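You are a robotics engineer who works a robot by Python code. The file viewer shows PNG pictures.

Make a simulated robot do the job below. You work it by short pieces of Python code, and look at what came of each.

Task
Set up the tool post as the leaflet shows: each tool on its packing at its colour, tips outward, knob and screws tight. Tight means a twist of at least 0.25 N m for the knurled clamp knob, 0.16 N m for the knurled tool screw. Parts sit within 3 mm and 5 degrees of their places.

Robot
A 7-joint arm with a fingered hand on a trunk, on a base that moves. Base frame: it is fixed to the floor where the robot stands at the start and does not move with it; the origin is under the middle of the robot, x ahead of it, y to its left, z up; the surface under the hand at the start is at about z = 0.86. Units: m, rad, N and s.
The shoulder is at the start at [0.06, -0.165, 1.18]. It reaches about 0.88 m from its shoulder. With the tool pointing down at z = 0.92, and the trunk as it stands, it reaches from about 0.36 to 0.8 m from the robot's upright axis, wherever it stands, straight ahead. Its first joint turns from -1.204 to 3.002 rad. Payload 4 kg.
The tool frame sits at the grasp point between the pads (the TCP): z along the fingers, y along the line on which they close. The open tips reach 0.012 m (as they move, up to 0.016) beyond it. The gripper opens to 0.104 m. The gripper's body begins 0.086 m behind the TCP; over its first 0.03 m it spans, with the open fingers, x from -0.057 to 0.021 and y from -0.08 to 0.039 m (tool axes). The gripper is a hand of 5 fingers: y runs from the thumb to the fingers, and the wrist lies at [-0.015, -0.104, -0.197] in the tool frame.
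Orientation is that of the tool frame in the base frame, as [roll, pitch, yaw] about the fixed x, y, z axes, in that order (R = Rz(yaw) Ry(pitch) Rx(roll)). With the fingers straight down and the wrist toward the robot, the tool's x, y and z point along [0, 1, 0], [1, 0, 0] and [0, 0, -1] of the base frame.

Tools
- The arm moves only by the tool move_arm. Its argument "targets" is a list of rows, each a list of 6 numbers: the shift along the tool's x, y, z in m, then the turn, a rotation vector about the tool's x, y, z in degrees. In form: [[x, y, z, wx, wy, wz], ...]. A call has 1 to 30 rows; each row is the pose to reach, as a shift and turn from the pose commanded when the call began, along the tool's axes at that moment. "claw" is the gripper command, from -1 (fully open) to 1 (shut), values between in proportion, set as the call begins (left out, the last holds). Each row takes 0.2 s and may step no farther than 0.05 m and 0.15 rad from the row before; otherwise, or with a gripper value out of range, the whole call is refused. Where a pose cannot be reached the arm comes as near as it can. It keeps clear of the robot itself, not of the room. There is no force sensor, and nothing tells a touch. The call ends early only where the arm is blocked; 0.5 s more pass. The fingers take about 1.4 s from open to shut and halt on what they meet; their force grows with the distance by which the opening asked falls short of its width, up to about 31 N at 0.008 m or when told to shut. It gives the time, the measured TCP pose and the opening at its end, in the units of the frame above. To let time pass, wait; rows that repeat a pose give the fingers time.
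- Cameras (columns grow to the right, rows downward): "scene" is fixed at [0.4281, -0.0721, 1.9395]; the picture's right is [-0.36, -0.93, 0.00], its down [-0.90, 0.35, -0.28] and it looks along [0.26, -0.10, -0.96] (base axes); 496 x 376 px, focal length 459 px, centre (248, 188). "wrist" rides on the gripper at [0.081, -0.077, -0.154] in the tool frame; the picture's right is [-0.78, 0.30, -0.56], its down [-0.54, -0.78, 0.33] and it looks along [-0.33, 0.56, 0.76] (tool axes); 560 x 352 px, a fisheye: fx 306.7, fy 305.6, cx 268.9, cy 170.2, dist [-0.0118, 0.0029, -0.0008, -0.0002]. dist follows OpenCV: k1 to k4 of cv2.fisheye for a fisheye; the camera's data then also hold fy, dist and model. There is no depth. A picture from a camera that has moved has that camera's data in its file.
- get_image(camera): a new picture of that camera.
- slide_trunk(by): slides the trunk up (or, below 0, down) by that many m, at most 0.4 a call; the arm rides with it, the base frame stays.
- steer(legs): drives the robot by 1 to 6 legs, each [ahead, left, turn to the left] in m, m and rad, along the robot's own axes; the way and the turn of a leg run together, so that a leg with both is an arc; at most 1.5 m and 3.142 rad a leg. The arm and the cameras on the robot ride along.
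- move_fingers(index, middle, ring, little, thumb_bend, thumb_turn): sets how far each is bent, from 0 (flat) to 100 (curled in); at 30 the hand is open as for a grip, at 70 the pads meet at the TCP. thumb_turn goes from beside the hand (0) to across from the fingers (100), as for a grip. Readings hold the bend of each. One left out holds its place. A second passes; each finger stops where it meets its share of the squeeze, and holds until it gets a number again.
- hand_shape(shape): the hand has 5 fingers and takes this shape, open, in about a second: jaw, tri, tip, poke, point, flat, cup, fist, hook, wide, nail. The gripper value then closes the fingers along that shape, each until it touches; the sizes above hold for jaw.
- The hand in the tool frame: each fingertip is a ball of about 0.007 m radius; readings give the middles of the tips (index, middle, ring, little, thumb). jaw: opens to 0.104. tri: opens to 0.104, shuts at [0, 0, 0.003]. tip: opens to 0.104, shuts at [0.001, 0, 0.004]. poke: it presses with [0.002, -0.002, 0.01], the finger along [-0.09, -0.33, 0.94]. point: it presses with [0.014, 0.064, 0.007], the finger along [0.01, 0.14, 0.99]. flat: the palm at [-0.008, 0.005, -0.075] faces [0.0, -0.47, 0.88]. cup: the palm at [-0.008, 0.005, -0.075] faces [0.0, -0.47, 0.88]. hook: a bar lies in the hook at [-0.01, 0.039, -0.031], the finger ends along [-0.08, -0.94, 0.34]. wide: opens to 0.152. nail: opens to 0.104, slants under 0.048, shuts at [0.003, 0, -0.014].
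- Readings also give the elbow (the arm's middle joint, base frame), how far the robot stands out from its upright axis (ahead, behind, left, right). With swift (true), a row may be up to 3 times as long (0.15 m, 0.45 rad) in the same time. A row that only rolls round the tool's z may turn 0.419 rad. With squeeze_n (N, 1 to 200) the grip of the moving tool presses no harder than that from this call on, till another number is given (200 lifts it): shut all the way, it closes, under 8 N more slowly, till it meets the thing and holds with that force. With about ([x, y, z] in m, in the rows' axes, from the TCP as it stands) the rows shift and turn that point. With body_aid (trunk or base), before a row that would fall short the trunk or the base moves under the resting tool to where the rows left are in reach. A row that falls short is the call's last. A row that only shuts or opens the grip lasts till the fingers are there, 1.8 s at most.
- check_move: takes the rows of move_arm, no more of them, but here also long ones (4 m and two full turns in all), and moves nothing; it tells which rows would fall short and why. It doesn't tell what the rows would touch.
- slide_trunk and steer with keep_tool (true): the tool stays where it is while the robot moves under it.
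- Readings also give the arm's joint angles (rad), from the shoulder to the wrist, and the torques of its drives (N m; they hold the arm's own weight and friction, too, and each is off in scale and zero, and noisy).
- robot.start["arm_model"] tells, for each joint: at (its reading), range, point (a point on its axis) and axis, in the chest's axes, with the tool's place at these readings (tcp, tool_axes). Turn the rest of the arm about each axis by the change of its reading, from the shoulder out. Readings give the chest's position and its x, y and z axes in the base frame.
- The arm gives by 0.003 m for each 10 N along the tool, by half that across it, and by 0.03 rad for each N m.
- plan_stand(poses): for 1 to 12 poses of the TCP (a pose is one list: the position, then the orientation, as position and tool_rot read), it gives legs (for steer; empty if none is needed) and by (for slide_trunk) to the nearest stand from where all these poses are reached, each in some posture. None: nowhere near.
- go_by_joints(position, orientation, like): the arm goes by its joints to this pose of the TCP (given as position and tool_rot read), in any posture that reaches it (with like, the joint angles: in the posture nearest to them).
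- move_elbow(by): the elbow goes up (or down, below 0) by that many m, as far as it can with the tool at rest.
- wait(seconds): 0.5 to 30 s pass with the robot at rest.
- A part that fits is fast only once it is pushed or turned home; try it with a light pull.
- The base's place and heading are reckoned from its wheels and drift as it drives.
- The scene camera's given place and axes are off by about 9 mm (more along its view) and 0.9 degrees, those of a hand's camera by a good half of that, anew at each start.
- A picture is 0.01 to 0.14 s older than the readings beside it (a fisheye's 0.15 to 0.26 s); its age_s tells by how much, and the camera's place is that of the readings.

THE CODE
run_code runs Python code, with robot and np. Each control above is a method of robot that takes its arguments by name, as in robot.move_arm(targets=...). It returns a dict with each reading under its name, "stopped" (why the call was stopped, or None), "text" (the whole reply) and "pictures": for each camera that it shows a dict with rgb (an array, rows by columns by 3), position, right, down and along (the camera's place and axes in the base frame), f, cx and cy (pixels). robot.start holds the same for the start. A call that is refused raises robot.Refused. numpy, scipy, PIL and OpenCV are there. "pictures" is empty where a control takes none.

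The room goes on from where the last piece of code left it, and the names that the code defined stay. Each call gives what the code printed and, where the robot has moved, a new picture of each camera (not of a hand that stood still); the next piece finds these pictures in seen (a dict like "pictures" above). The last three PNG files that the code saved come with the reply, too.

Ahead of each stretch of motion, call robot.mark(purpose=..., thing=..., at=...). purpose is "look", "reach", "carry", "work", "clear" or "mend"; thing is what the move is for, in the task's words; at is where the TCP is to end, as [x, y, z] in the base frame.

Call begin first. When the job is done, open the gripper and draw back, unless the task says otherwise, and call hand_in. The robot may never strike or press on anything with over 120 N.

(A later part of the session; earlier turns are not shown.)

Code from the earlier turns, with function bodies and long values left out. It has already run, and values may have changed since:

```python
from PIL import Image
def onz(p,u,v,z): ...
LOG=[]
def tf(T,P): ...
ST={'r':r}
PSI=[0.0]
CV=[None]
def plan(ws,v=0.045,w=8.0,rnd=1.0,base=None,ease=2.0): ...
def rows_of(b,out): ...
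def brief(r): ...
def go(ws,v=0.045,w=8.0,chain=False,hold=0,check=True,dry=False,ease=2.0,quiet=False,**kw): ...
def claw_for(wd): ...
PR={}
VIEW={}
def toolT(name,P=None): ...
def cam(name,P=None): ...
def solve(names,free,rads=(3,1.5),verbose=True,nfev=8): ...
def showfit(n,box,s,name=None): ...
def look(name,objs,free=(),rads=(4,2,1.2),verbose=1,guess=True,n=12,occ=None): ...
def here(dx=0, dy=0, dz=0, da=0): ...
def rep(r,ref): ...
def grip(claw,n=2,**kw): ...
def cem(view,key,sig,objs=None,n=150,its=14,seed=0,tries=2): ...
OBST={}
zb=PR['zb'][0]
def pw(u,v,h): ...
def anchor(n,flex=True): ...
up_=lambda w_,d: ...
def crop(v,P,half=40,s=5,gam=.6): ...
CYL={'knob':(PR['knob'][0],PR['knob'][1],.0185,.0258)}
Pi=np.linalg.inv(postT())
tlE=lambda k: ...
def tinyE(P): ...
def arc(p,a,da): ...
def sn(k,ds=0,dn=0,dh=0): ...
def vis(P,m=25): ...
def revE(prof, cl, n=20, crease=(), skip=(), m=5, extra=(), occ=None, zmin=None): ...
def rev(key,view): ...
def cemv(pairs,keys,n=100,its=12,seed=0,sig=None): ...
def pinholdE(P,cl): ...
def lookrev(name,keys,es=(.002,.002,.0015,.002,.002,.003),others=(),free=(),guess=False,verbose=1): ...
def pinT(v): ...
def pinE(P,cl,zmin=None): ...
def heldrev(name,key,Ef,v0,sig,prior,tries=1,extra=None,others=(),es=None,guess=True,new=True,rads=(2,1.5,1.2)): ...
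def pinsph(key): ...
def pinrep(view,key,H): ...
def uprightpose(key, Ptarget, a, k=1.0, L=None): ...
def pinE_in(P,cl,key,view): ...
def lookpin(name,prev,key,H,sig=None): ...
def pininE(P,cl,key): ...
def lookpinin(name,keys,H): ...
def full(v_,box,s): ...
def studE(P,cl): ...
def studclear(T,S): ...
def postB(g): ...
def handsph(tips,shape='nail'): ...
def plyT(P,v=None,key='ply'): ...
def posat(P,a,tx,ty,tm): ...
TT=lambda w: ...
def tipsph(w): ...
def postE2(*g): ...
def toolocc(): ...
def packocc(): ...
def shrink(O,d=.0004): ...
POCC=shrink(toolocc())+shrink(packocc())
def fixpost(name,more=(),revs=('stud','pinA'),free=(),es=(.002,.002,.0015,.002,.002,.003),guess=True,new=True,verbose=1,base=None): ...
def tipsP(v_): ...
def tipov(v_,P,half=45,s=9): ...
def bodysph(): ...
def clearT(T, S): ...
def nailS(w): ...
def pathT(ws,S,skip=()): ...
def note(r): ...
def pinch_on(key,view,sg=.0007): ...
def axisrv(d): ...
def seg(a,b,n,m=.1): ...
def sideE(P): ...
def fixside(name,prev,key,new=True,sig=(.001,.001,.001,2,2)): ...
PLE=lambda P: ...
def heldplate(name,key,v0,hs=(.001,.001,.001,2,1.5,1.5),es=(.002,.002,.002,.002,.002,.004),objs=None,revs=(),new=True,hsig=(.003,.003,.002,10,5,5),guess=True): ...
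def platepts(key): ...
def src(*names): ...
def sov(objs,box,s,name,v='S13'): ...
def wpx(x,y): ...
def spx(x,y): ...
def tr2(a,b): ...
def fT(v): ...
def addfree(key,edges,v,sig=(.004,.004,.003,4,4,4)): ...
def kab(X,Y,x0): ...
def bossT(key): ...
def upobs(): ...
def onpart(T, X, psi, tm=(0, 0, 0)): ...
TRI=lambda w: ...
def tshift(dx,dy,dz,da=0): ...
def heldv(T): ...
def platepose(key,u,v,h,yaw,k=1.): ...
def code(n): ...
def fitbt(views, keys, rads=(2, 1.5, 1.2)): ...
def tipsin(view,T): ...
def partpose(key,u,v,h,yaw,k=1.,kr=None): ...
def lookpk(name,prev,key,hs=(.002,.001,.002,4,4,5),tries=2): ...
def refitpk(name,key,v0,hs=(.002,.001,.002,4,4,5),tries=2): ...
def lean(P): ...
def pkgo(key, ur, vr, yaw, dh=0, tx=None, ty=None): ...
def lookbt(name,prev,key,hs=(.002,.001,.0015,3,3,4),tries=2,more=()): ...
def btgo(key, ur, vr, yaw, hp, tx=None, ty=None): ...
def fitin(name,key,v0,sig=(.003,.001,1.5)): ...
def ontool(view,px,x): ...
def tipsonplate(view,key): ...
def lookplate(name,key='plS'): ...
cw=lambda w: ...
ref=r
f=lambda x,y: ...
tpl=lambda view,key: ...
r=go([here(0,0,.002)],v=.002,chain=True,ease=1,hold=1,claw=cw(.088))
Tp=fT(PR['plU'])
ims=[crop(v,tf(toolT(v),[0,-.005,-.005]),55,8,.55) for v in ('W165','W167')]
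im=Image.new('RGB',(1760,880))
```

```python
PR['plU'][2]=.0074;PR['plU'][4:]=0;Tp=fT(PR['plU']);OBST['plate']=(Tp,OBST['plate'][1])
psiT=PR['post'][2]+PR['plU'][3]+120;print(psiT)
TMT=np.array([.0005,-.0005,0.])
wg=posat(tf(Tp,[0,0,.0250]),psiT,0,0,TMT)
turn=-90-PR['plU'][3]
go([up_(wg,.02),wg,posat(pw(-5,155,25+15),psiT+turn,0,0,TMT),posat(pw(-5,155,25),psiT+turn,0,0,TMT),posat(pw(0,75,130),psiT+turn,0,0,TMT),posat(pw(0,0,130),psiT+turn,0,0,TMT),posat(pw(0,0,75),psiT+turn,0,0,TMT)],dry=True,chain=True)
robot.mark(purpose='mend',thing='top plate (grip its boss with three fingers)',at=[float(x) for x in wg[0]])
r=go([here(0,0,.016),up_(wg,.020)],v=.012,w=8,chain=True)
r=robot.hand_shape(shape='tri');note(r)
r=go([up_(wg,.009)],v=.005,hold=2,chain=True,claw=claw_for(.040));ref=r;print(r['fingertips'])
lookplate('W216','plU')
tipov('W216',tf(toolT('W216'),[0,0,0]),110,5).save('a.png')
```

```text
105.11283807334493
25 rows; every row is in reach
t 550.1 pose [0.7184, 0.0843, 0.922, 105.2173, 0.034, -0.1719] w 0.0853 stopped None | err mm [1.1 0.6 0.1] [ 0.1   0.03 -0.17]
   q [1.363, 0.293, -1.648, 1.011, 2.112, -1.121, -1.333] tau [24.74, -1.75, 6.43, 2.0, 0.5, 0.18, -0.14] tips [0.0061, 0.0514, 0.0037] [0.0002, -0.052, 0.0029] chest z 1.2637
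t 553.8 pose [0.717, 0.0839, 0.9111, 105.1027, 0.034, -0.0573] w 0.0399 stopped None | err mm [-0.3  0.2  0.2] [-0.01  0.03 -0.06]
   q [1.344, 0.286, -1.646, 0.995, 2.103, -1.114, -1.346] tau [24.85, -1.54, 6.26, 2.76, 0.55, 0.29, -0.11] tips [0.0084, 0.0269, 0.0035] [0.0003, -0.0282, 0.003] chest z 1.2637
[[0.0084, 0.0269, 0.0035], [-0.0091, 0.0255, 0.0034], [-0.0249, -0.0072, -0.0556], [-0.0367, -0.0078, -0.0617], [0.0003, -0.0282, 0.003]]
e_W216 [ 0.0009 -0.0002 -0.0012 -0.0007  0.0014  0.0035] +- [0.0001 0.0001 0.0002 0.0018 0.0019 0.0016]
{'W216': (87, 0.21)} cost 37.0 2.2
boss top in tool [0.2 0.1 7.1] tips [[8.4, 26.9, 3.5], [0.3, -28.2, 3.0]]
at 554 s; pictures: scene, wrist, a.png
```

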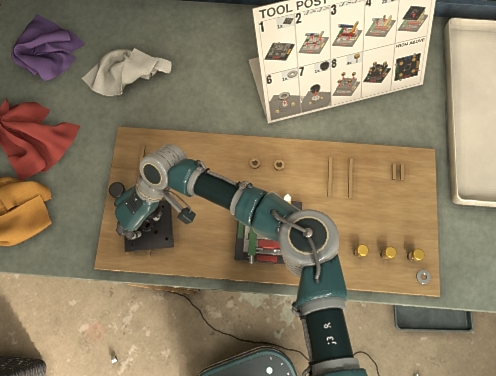

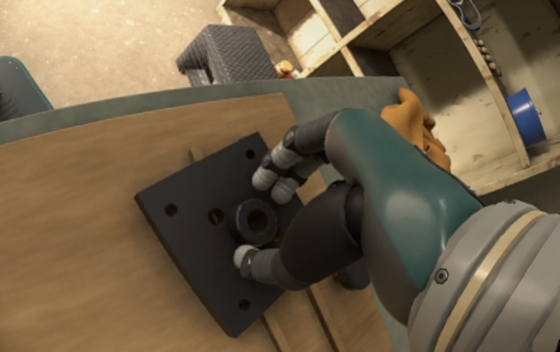

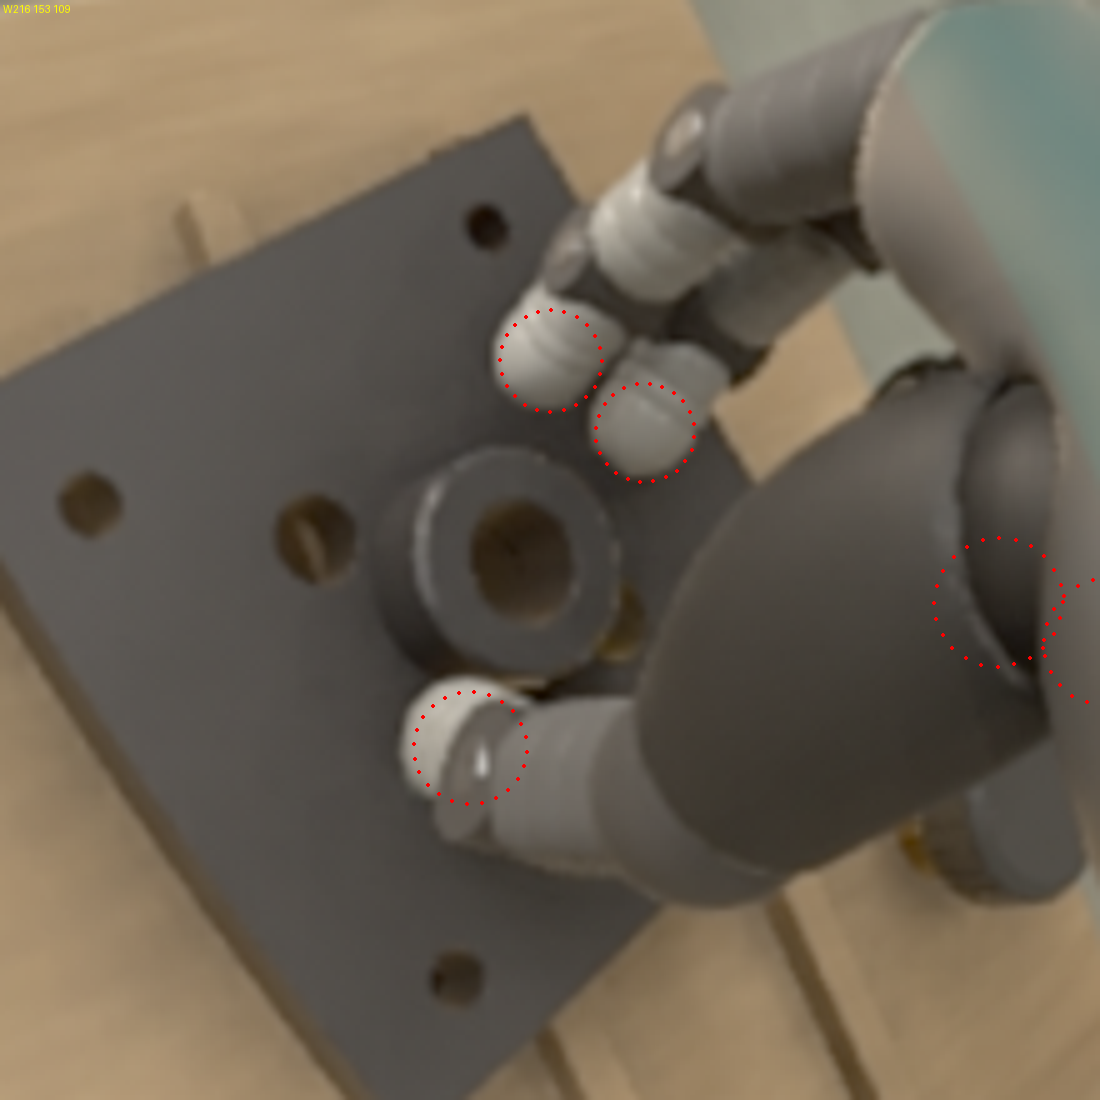

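```python
anchor('W216',flex=False)
r=go([tshift(-.2,.5,9.3)],v=.004,hold=1,chain=True);rep(r,ref)
lookplate('W217','plU')
```

```text
t 555.1 pose [0.7173, 0.0842, 0.9039, 105.1025, 0.1485, -0.1719] w 0.0402 stopped None | err mm [0.1 0.5 3.5] [ 0.12  0.04 -0.28]
   q [1.353, 0.279, -1.682, 0.981, 2.136, -1.096, -1.367] tau [22.0, -1.71, 5.5, 1.81, 0.38, -0.01, -0.21] tips [0.0084, 0.0269, 0.0035] [0.0003, -0.0282, 0.003] chest z 1.2621
z 0.9039 cmd 0.9004 F [0.6 0.4 3. ] tips [0.0084, 0.0269, 0.0035] [0.0003, -0.0282, 0.003] w 0.0402
e_W217 [-0.0006  0.0009 -0.0016 -0.0007  0.0012  0.0031] +- [0.0001 0.0001 0.0002 0.0018 0.0019 0.0016]
{'W217': (83, 0.3)} cost 38.1 2.0
boss top in tool [ 0.6 -0.2 -0.4] tips [[8.4, 26.9, 3.5], [0.3, -28.2, 3.0]]
at 555 s; pictures: scene, wrist
```

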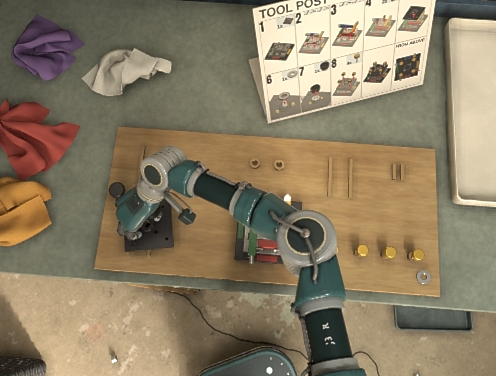

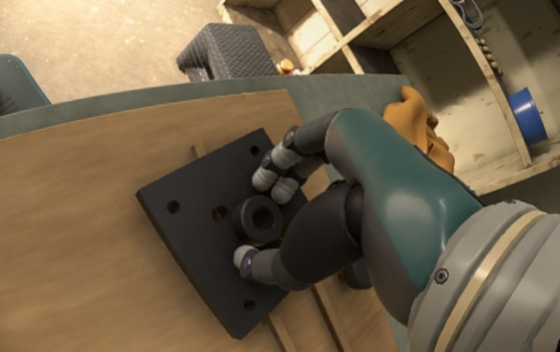

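```python
def gorows(out,pre=0,**kw):
    b=CV[0];rows=[[0]*6]*pre+rows_of(b,out)
    r=robot.move_arm(targets=rows,**kw);ST['r']=r;CV[0]=out[-1];PSI[0]=out[-1][3];LOG.append({k:v for k,v in r.items() if k!='pictures'})
    if r['stopped'] or 'short' in r['text']: print(r['text'])
    brief(r);return r
pp=lambda u,v,h,a:posat(pw(u,v,h+25.3),a,0,0,TMT)
u0,v0_=PR['plU'][:2]*1000
ws=[pp(u0,v0_-2,21,psiT-3),pp(u0*.25-3,v0_*.25+158*.75,21,psiT+turn*.78),pp(-4,158,10,psiT+turn)]
b,out=plan(ws,v=[.007,.02,.02],w=8.4,base=CV[0],ease=1.5);print(len(out))
print(robot.check_move(targets=rows_of(b,out))['text'].split('\n')[0])
vh=heldv(np.linalg.inv(toolT('W217'))@Tp);print(vh)
robot.mark(purpose='carry',thing='top plate (to beside the post)',at=[float(x) for x in pp(-4,158,0,psiT+turn)[0]])
r=gorows(out,pre=2,claw=1);rep(r,ref);print(r['fingertips'])
look('W218',[])
full('W218',(0,0,560,352),3).save('a.png')
```

```text
16
every row is in reach
[   0.0005   -0.0001    0.0253 -150.1092    0.1575   -0.0637]
t 559.2 pose [0.6718, -0.0346, 0.9067, 4.9383, -0.2631, 0.3438] w 0.0 stopped None | err mm [ 0.2 -1.1  1.9] [ 0.21 -0.26  0.34]
   q [1.47, 0.71, -1.936, 1.906, 0.635, -1.021, 1.482] tau [19.54, -1.29, 6.67, 2.39, -0.4, 0.21, -0.16] tips [0.008, 0.002, 0.0013] [-0.0002, 0.0092, -0.001] chest z 1.2612
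z 0.9067 cmd 0.9048 F [-4.7 -1.   4.1] tips [0.008, 0.002, 0.0013] [-0.0002, 0.0092, -0.001] w 0.0
[[0.008, 0.002, 0.0013], [-0.0105, -0.0083, -0.0027], [-0.0246, -0.0047, -0.0645], [-0.037, -0.0047, -0.07], [-0.0002, 0.0092, -0.001]]
at 559 s; pictures: scene, wrist, a.png
```

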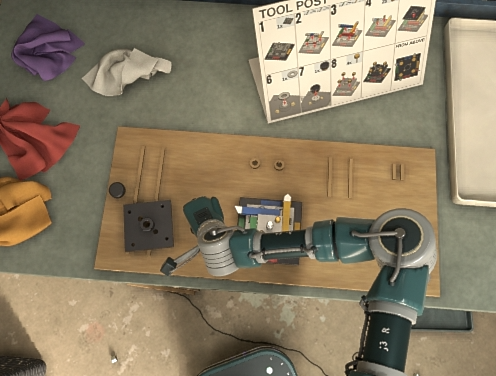

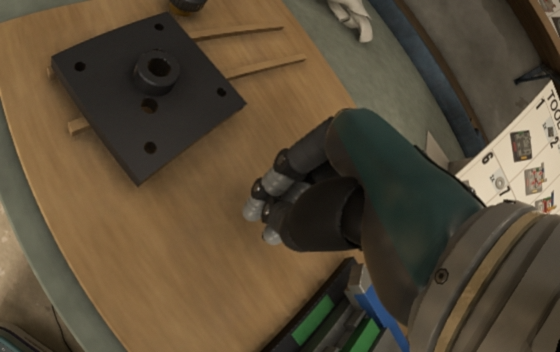

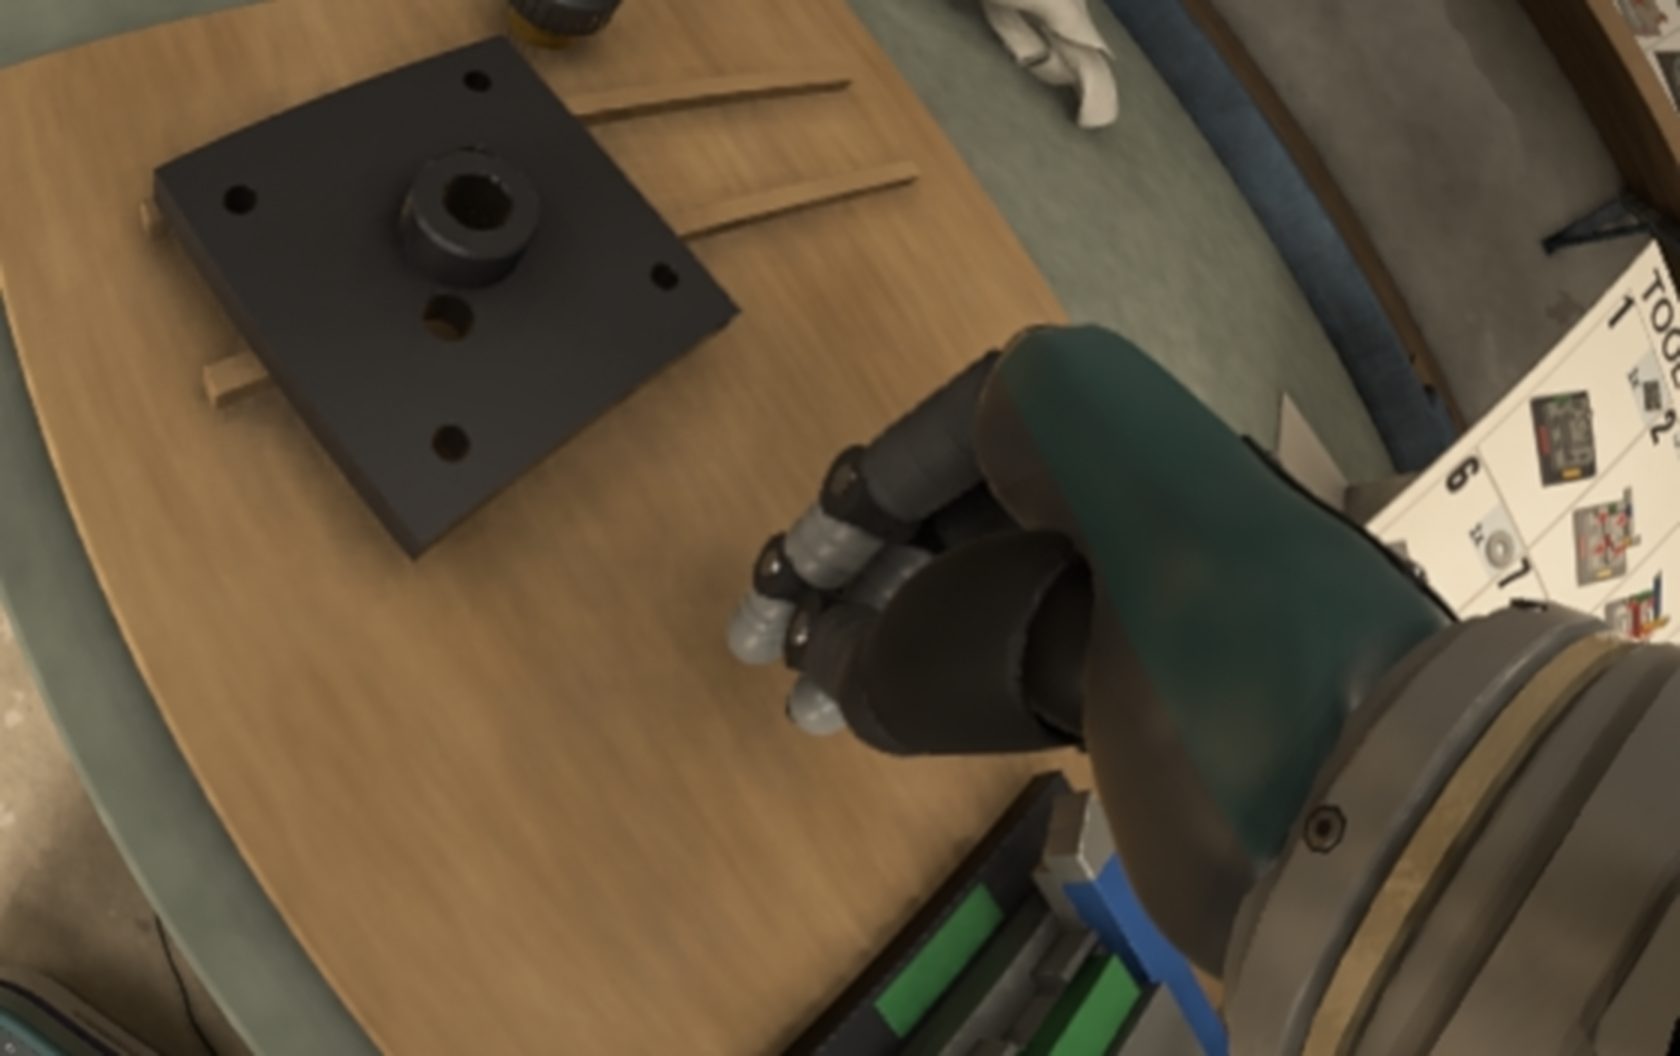

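```python
PR['e_W218'][:]=0
addfree('plV',lambda P:PLE(P),PR['plU'].copy(),(.008,.008,.0003,5,.2,.2))
cem('W218','plV',(.003,.003,.0002,2,.1,.1),n=80,its=10,tries=1);VIEW['W218']['objs']=['plV'];solve(['W218'],['plV'],(2,1.5,1.2))
Tp=fT(PR['plV']);OBST['plate']=(Tp,OBST['plate'][1])
psiT=PR['post'][2]+PR['plV'][3]-30;turn=90-PR['plV'][3];print(psiT,turn)
u0,v0_=PR['plV'][:2]*1000
wg=pp(u0,v0_,7.4,psiT)
ws=[pp(-6,190,26,psiT+35),up_(wg,.022),up_(wg,.009)]
pathT(ws,TRI(.04))
go(ws+[wg,pp(u0,v0_,21,psiT),pp(-4,158,0,psiT+turn),pp(0,75,105,psiT+turn),pp(0,0,105,psiT+turn),pp(0,0,50,psiT+turn)],dry=True,chain=True)
```

```text
plV [-0.0117  0.2829  0.0074 10.6146 -0.0349 -0.0534] +- [0.0015 0.0015 0.0003 0.153  0.1427 0.1369]
e_W218 [-0.     -0.     -0.0004  0.0003  0.0002  0.    ] +- [0.0015 0.0015 0.0004 0.0018 0.0018 0.002 ]
{'W218': (117, 0.2)} cost 34.7 0.2
-44.65242320624786 79.38543807701193
{'plate': (1.1, 0.97, 85), 'railR': (23.3, 0.97, 0), 'board': (24.6, 0.0, 0), 'table': (33.6, 0.0, 0), 'railL': (36.5, 0.97, 15), 'bt': (53.7, 0.0, 64)}
25 rows; every row is in reach
at 559 s; pictures: scene, wrist
```

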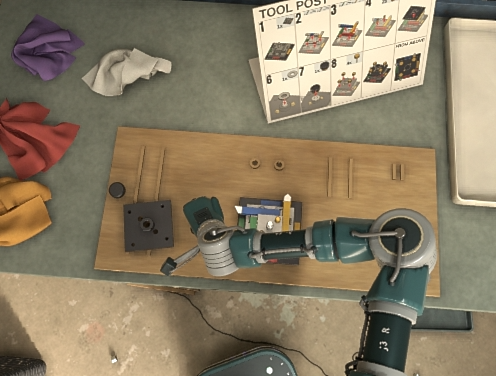

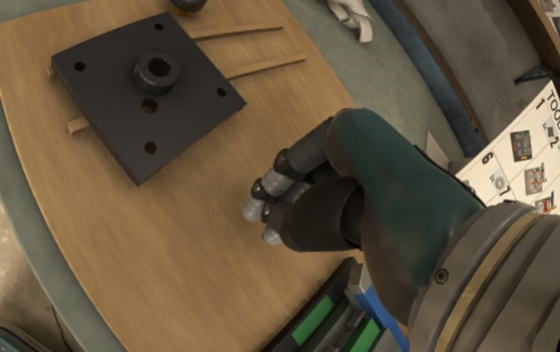

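```python
robot.mark(purpose='mend',thing='top plate (grip its boss with three fingers)',at=[float(x) for x in wg[0]])
r=go(ws,v=[.025,.025,.007],w=8,hold=1,chain=True,claw=claw_for(.041));ref=r;print(r['fingertips'])
lookplate('W219','plV')
```

```text
t 561.7 pose [0.7161, 0.0818, 0.9138, -44.5643, 0.0913, 0.2292] w 0.041 stopped None | err mm [-1.3 -0.7  2.6] [0.09 0.09 0.23]
   q [1.358, 0.122, -1.742, 1.367, 0.827, -1.655, 2.091] tau [22.32, -1.64, 6.16, 2.74, -0.54, -0.36, -0.1] tips [0.0092, 0.0267, 0.0039] [0.0, -0.0291, 0.0028] chest z 1.2656
[[0.0092, 0.0267, 0.0039], [-0.0095, 0.0268, 0.0035], [-0.0244, -0.0065, -0.0564], [-0.0358, -0.0079, -0.0619], [0.0, -0.0291, 0.0028]]
e_W219 [ 0.0007 -0.0003 -0.0005  0.0003  0.0001 -0.0005] +- [0.0001 0.0001 0.0002 0.0019 0.0019 0.0017]
{'W219': (77, 0.23)} cost 36.5 0.1
boss top in tool [ 0.2  1.1 11.1] tips [[9.2, 26.7, 3.9], [0.0, -29.1, 2.8]]
at 562 s; pictures: scene, wrist
```

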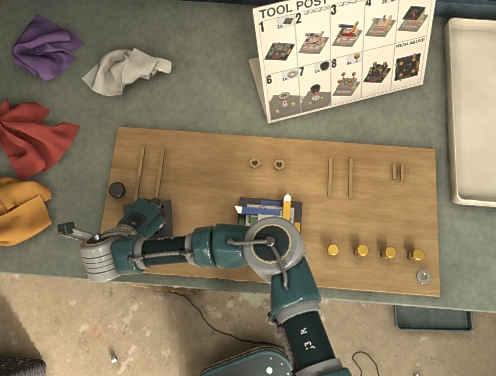

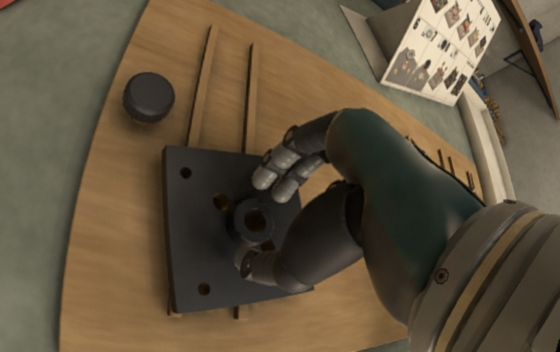

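```python
anchor('W219',flex=False)
r=go([tshift(-.3,1.4,13.5)],v=.005,hold=1,chain=True);rep(r,ref)
lookplate('W220','plV')
r=grip(1,n=4);rep(r,ref);print(r['fingertips'],r['bend'])
vh=heldv(np.linalg.inv(toolT('W220'))@Tp)
T=heldplate('W221','hp221',vh,hs=(.001,.001,.001,1,1,1),es=None,objs=[]);print(bossT('hp221'),tipsonplate('W221','hp221'))
```

```text
t 563.4 pose [0.718, 0.082, 0.904, -44.4503, -0.1485, 0.3438] w 0.0422 stopped None | err mm [ 0.8 -0.6  3.8] [-0.09 -0.09  0.09]
   q [1.339, 0.117, -1.747, 1.344, 0.808, -1.632, 2.087] tau [17.77, -1.44, 4.42, 2.19, 0.08, -0.08, -0.21] tips [0.0081, 0.0271, 0.0039] [0.0, -0.0291, 0.0028] chest z 1.2649
z 0.904 cmd 0.9002 F [-0.5  0.2  7.7] tips [0.0081, 0.0271, 0.0039] [0.0, -0.0291, 0.0028] w 0.0422
e_W220 [ 0.0002 -0.0009 -0.0013  0.0006 -0.0002 -0.0007] +- [0.0001 0.0001 0.0002 0.0019 0.0019 0.0017]
{'W220': (70, 0.22)} cost 30.1 0.4
boss top in tool [ 0.  -0.3 -0.5] tips [[8.1, 27.1, 3.9], [0.0, -29.1, 2.8]]
t 564.9 pose [0.7182, 0.0824, 0.9039, -44.5073, -0.034, 0.3438] w 0.0234 stopped None | err mm [ 1.  -0.2  3.7] [-0.14  0.02  0.09]
   q [1.339, 0.119, -1.745, 1.344, 0.81, -1.632, 2.089] tau [17.52, -1.14, 4.65, 1.58, 0.08, -0.36, -0.23] tips [0.0091, 0.0168, 0.0038] [-0.0001, -0.0225, 0.0025] chest z 1.2648
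z 0.9039 cmd 0.9002 F [-0.2  1.2  7.2] tips [0.0091, 0.0168, 0.0038] [-0.0001, -0.0225, 0.0025] w 0.0234
[[0.0091, 0.0168, 0.0038], [-0.0099, 0.0172, 0.0032], [-0.0248, -0.0075, -0.0578], [-0.0354, -0.0081, -0.0648], [-0.0001, -0.0225, 0.0025]] [63.0, 63.0, 97.0, 98.0, 58.0, 100.0]
hp221 [-0.0006 -0.0008  0.0251 60.1959 -0.8695  0.0597] +- [0.0001 0.0001 0.0003 0.1306 0.5078 0.3057]
e_W221 [-0. -0.  0. -0. -0. -0.] +- [0.0015 0.0015 0.0015 0.002  0.002  0.002 ]
{'W221': (71, 0.2)} cost 29.9 0.1
plate in post frame: uvh [-12.8 283.8   8.8] yaw 10.71 normal (deg u,v) [-0.44  0.44]
[-0.3 -1.  -0.6] [[20.1, -0.7, 21.2], [11.0, -17.4, 21.6], [-18.6, 10.9, 22.8]]
at 565 s; pictures: scene, wrist
```

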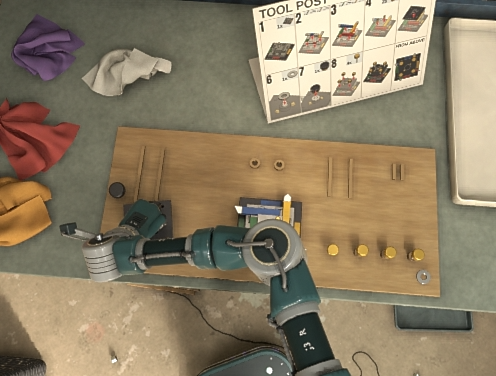

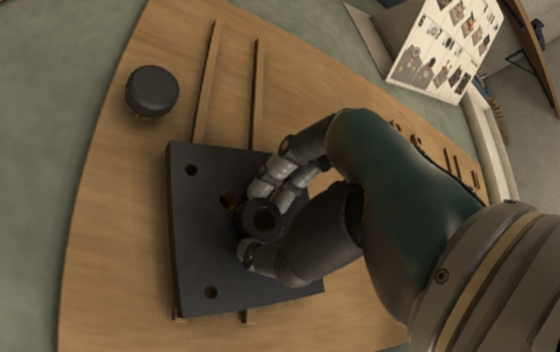

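```python
r=go([here(0,0,.0025)],v=.002,ease=1,chain=True,check=False,claw=1);rep(r,ref);print(r['fingertips'],r['bend'])
T=heldplate('W222','hp222',PR['hp221'],hs=(.001,.001,.001,1,1,1),es=None,objs=[]);print(bossT('hp222'),tipsonplate('W222','hp222'))
```

```text
t 565.6 pose [0.7185, 0.0833, 0.9026, -44.4506, -0.2631, 0.3438] w 0.0198 stopped None | err mm [ 1.3  0.7 -0.1] [-0.09 -0.21  0.09]
   q [1.34, 0.115, -1.747, 1.344, 0.808, -1.635, 2.089] tau [19.25, -1.53, 4.75, 3.5, 0.33, -1.2, -0.21] tips [0.0096, 0.0142, 0.0039] [0.0009, -0.0209, 0.0031] chest z 1.264
z 0.9026 cmd 0.9027 F [4.9 2.5 1. ] tips [0.0096, 0.0142, 0.0039] [0.0009, -0.0209, 0.0031] w 0.0198
[[0.0096, 0.0142, 0.0039], [-0.0111, 0.0172, 0.0027], [-0.0245, -0.0062, -0.0633], [-0.0362, -0.0073, -0.0692], [0.0009, -0.0209, 0.0031]] [64.0, 63.0, 100.0, 100.0, 58.0, 100.0]
hp222 [-0.0023 -0.0001  0.0249 60.2378 -0.6374 -0.0805] +- [0.0002 0.0001 0.0003 0.1328 0.514  0.319 ]
e_W222 [-0.  0. -0. -0. -0.  0.] +- [0.0015 0.0015 0.0015 0.002  0.002  0.002 ]
{'W222': (67, 0.19)} cost 28.4 0.4
plate in post frame: uvh [-12.3 283.7   8.8] yaw 10.8 normal (deg u,v) [-0.41  0.41]
[-2.1 -0.2 -0.8] [[18.3, 3.0, 21.1], [10.6, -16.4, 22.1], [-16.5, 12.9, 22.0]]
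at 566 s; pictures: scene, wrist
```

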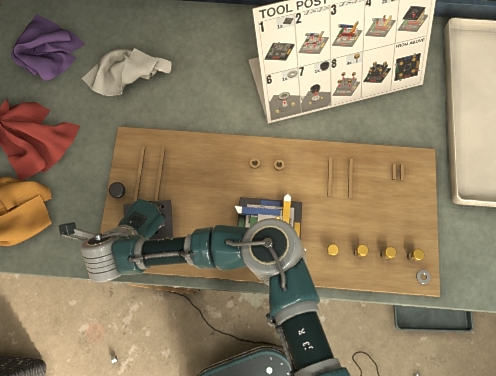

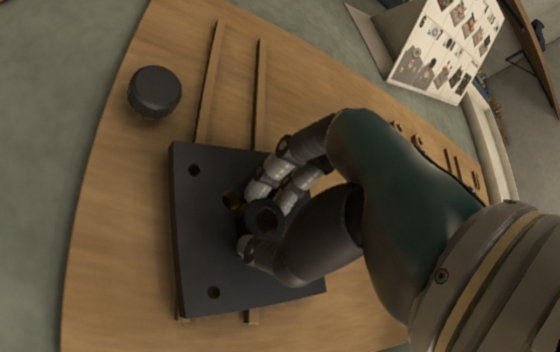

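```python
TMT=np.array([-.0018,0,0.])
ws=[pp(u0,v0_-2,22,psiT+3),pp(u0*.25-3,v0_*.25+158*.75,22,psiT+turn*.80),pp(-4,158,10,psiT+turn)]
b,out=plan(ws,v=[.007,.02,.02],w=8.4,base=CV[0],ease=1.5);print(len(out))
robot.mark(purpose='carry',thing='top plate (to beside the post)',at=[float(x) for x in pp(-4,158,0,psiT+turn)[0]])
r=gorows(out);rep(r,ref);print(r['fingertips'])
look('W223',[])
print(VIEW['W223']['p']['r'].get('fingertips'))
full('W223',(0,0,560,352),3).save('a.png')
```

```text
13
t 568.7 pose [0.6716, -0.0323, 0.9051, 34.3321, -0.0913, -0.3438] w 0.0001 stopped None | err mm [ 1.6 -0.8  0.3] [-0.4  -0.09 -0.34]
   q [1.562, 0.759, -2.051, 1.829, 0.88, -0.59, 0.869] tau [19.48, -0.85, 6.73, 2.64, -0.14, 0.77, -0.15] tips [0.0089, 0.003, 0.0036] [0.001, 0.0022, 0.0006] chest z 1.2635
z 0.9051 cmd 0.9048 F [-1.5 -4.2  2.8] tips [0.0089, 0.003, 0.0036] [0.001, 0.0022, 0.0006] w 0.0001
[[0.0089, 0.003, 0.0036], [-0.0093, -0.0004, 0.0015], [-0.0253, -0.0044, -0.0644], [-0.0372, -0.0058, -0.07], [0.001, 0.0022, 0.0006]]
[[0.0089, 0.003, 0.0036], [-0.0093, -0.0004, 0.0015], [-0.0253, -0.0044, -0.0644], [-0.0372, -0.0058, -0.07], [0.001, 0.0022, 0.0006]]
at 569 s; pictures: scene, wrist, a.png
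```

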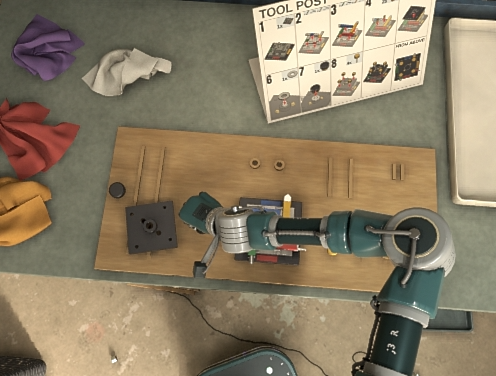

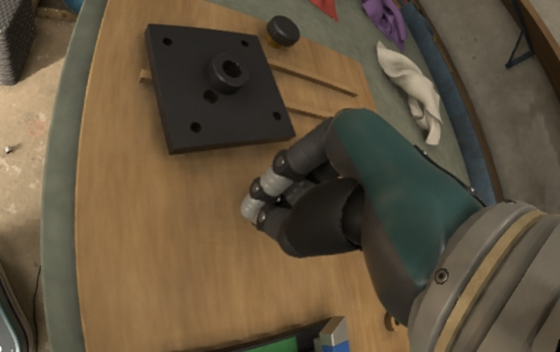

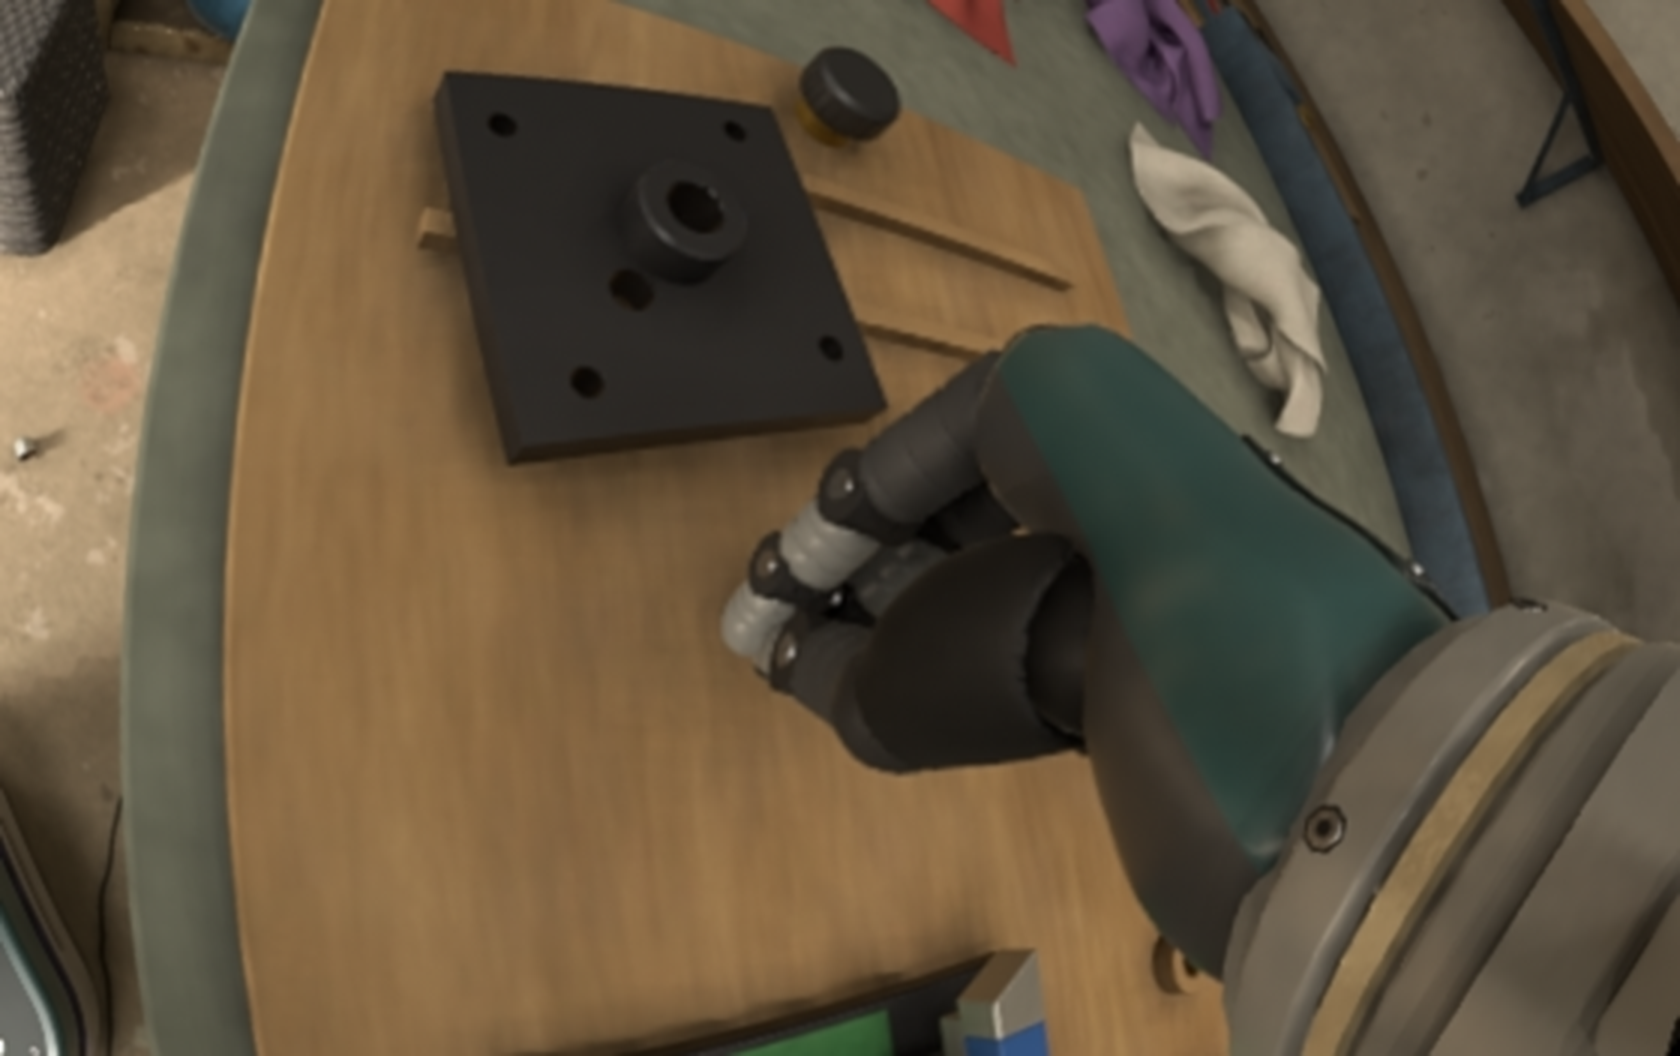

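```python
PR['e_W223'][:]=0
addfree('plW',lambda P:PLE(P),PR['plV']+np.r_[-.002,-.005,0,2,0,0],(.008,.008,.002,5,4,2))
cem('W223','plW',(.004,.004,.001,3,2,.5),n=100,its=12,tries=2);VIEW['W223']['objs']=['plW'];solve(['W223'],['plW'],(2,1.5,1.2))
Tp=fT(PR['plW']);print('corner heights',(tf(Pi@Tp,np.array([[a,b,0] for a in(-.056,.056) for b in(-.056,.056)]))*1000).round(1))
showfit('W223',(100,0,380,200),5,'a.png')
print(PR['LG'],PR['G']); print(POCC); print(CYL); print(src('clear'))
```

```text
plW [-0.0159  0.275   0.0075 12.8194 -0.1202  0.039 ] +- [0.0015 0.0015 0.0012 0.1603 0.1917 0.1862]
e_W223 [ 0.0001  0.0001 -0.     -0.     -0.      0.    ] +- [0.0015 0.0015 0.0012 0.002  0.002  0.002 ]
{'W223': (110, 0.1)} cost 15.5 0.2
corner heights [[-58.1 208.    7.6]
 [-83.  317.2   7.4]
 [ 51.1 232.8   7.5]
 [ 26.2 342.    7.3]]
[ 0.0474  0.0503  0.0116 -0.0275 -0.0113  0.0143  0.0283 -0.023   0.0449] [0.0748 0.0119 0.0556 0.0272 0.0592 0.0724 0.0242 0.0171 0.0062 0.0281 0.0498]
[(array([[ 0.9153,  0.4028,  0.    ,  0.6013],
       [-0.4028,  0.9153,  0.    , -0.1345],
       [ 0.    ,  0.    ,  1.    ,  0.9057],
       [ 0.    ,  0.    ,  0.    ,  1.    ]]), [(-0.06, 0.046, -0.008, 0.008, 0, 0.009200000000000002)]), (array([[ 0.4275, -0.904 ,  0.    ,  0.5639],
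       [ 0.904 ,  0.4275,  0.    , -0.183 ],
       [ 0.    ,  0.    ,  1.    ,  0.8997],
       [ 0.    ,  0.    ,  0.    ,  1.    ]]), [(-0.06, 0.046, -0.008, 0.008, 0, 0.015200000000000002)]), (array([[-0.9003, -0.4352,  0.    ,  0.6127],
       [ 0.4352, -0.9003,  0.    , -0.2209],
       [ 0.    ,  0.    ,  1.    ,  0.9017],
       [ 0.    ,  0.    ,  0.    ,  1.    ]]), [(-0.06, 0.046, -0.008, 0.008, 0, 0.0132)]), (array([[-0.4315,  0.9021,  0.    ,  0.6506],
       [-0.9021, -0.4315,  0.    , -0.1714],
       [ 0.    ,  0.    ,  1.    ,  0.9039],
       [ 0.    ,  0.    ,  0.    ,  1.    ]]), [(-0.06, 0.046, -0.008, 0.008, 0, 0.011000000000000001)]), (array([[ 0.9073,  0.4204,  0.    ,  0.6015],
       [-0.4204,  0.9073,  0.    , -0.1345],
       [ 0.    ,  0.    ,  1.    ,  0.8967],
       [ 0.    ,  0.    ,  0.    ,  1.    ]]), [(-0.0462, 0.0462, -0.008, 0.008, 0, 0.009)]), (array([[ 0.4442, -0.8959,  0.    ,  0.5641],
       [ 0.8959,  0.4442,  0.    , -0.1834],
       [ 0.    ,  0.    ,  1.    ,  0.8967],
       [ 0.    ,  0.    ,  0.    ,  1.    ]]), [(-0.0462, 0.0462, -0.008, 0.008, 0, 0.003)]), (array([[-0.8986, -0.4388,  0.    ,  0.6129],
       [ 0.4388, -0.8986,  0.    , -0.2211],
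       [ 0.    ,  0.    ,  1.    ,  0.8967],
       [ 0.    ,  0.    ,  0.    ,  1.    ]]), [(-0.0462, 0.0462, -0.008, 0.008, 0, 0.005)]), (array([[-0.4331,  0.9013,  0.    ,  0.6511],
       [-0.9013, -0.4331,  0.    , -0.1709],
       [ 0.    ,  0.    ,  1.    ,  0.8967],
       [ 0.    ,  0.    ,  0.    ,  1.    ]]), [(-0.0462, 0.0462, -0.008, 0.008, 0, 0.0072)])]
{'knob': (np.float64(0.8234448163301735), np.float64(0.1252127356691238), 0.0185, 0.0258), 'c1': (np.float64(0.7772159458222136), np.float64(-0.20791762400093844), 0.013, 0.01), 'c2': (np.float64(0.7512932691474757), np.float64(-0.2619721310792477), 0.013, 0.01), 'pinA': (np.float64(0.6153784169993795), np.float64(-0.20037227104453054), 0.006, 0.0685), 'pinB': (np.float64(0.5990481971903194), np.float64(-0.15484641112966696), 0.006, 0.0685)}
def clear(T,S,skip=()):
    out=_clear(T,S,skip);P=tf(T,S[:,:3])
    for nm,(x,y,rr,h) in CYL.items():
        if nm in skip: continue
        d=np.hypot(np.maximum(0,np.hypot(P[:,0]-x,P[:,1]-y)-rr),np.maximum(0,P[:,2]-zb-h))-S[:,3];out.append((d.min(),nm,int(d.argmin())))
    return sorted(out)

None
at 569 s; pictures: a.png
```

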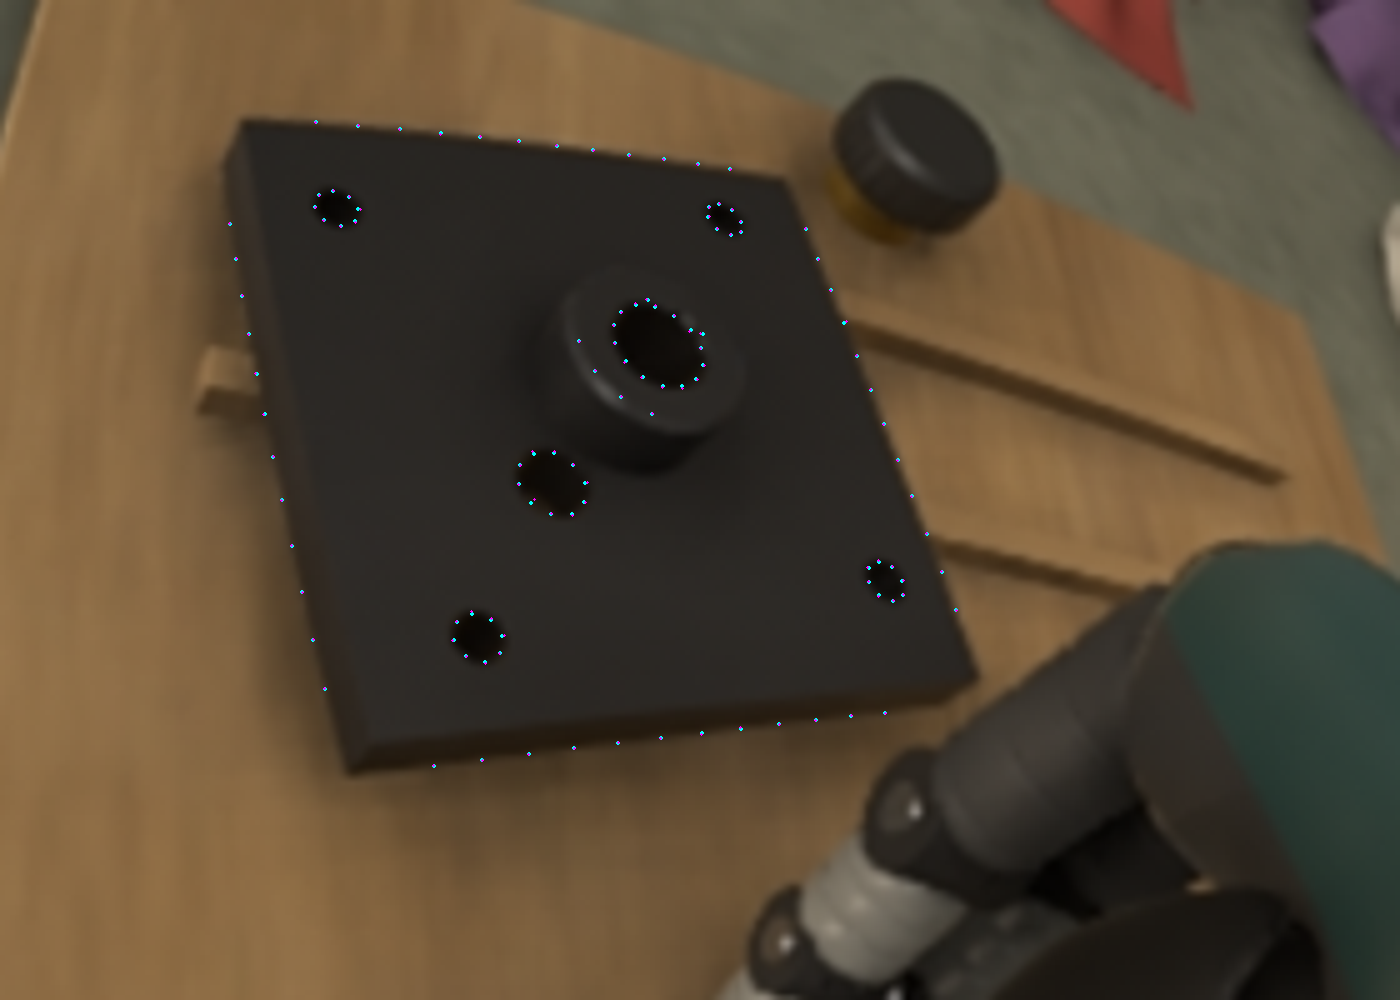

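```python
def onh(view,px,h): return (tf(Pi,onz(cam(view),*px,zb+h/1000))*1000).round(1)
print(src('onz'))
im=full('W218',(0,20,200,200),7);im=Image.fromarray((255*(np.array(im)/255)**.7).astype(np.uint8));im.save('a.png')
im=full('W223',(40,0,200,200),7);im=Image.fromarray((255*(np.array(im)/255)**.7).astype(np.uint8));im.save('b.png')
```

```text
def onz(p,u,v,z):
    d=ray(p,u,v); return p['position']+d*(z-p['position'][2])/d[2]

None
at 569 s; pictures: a.png, b.png
```

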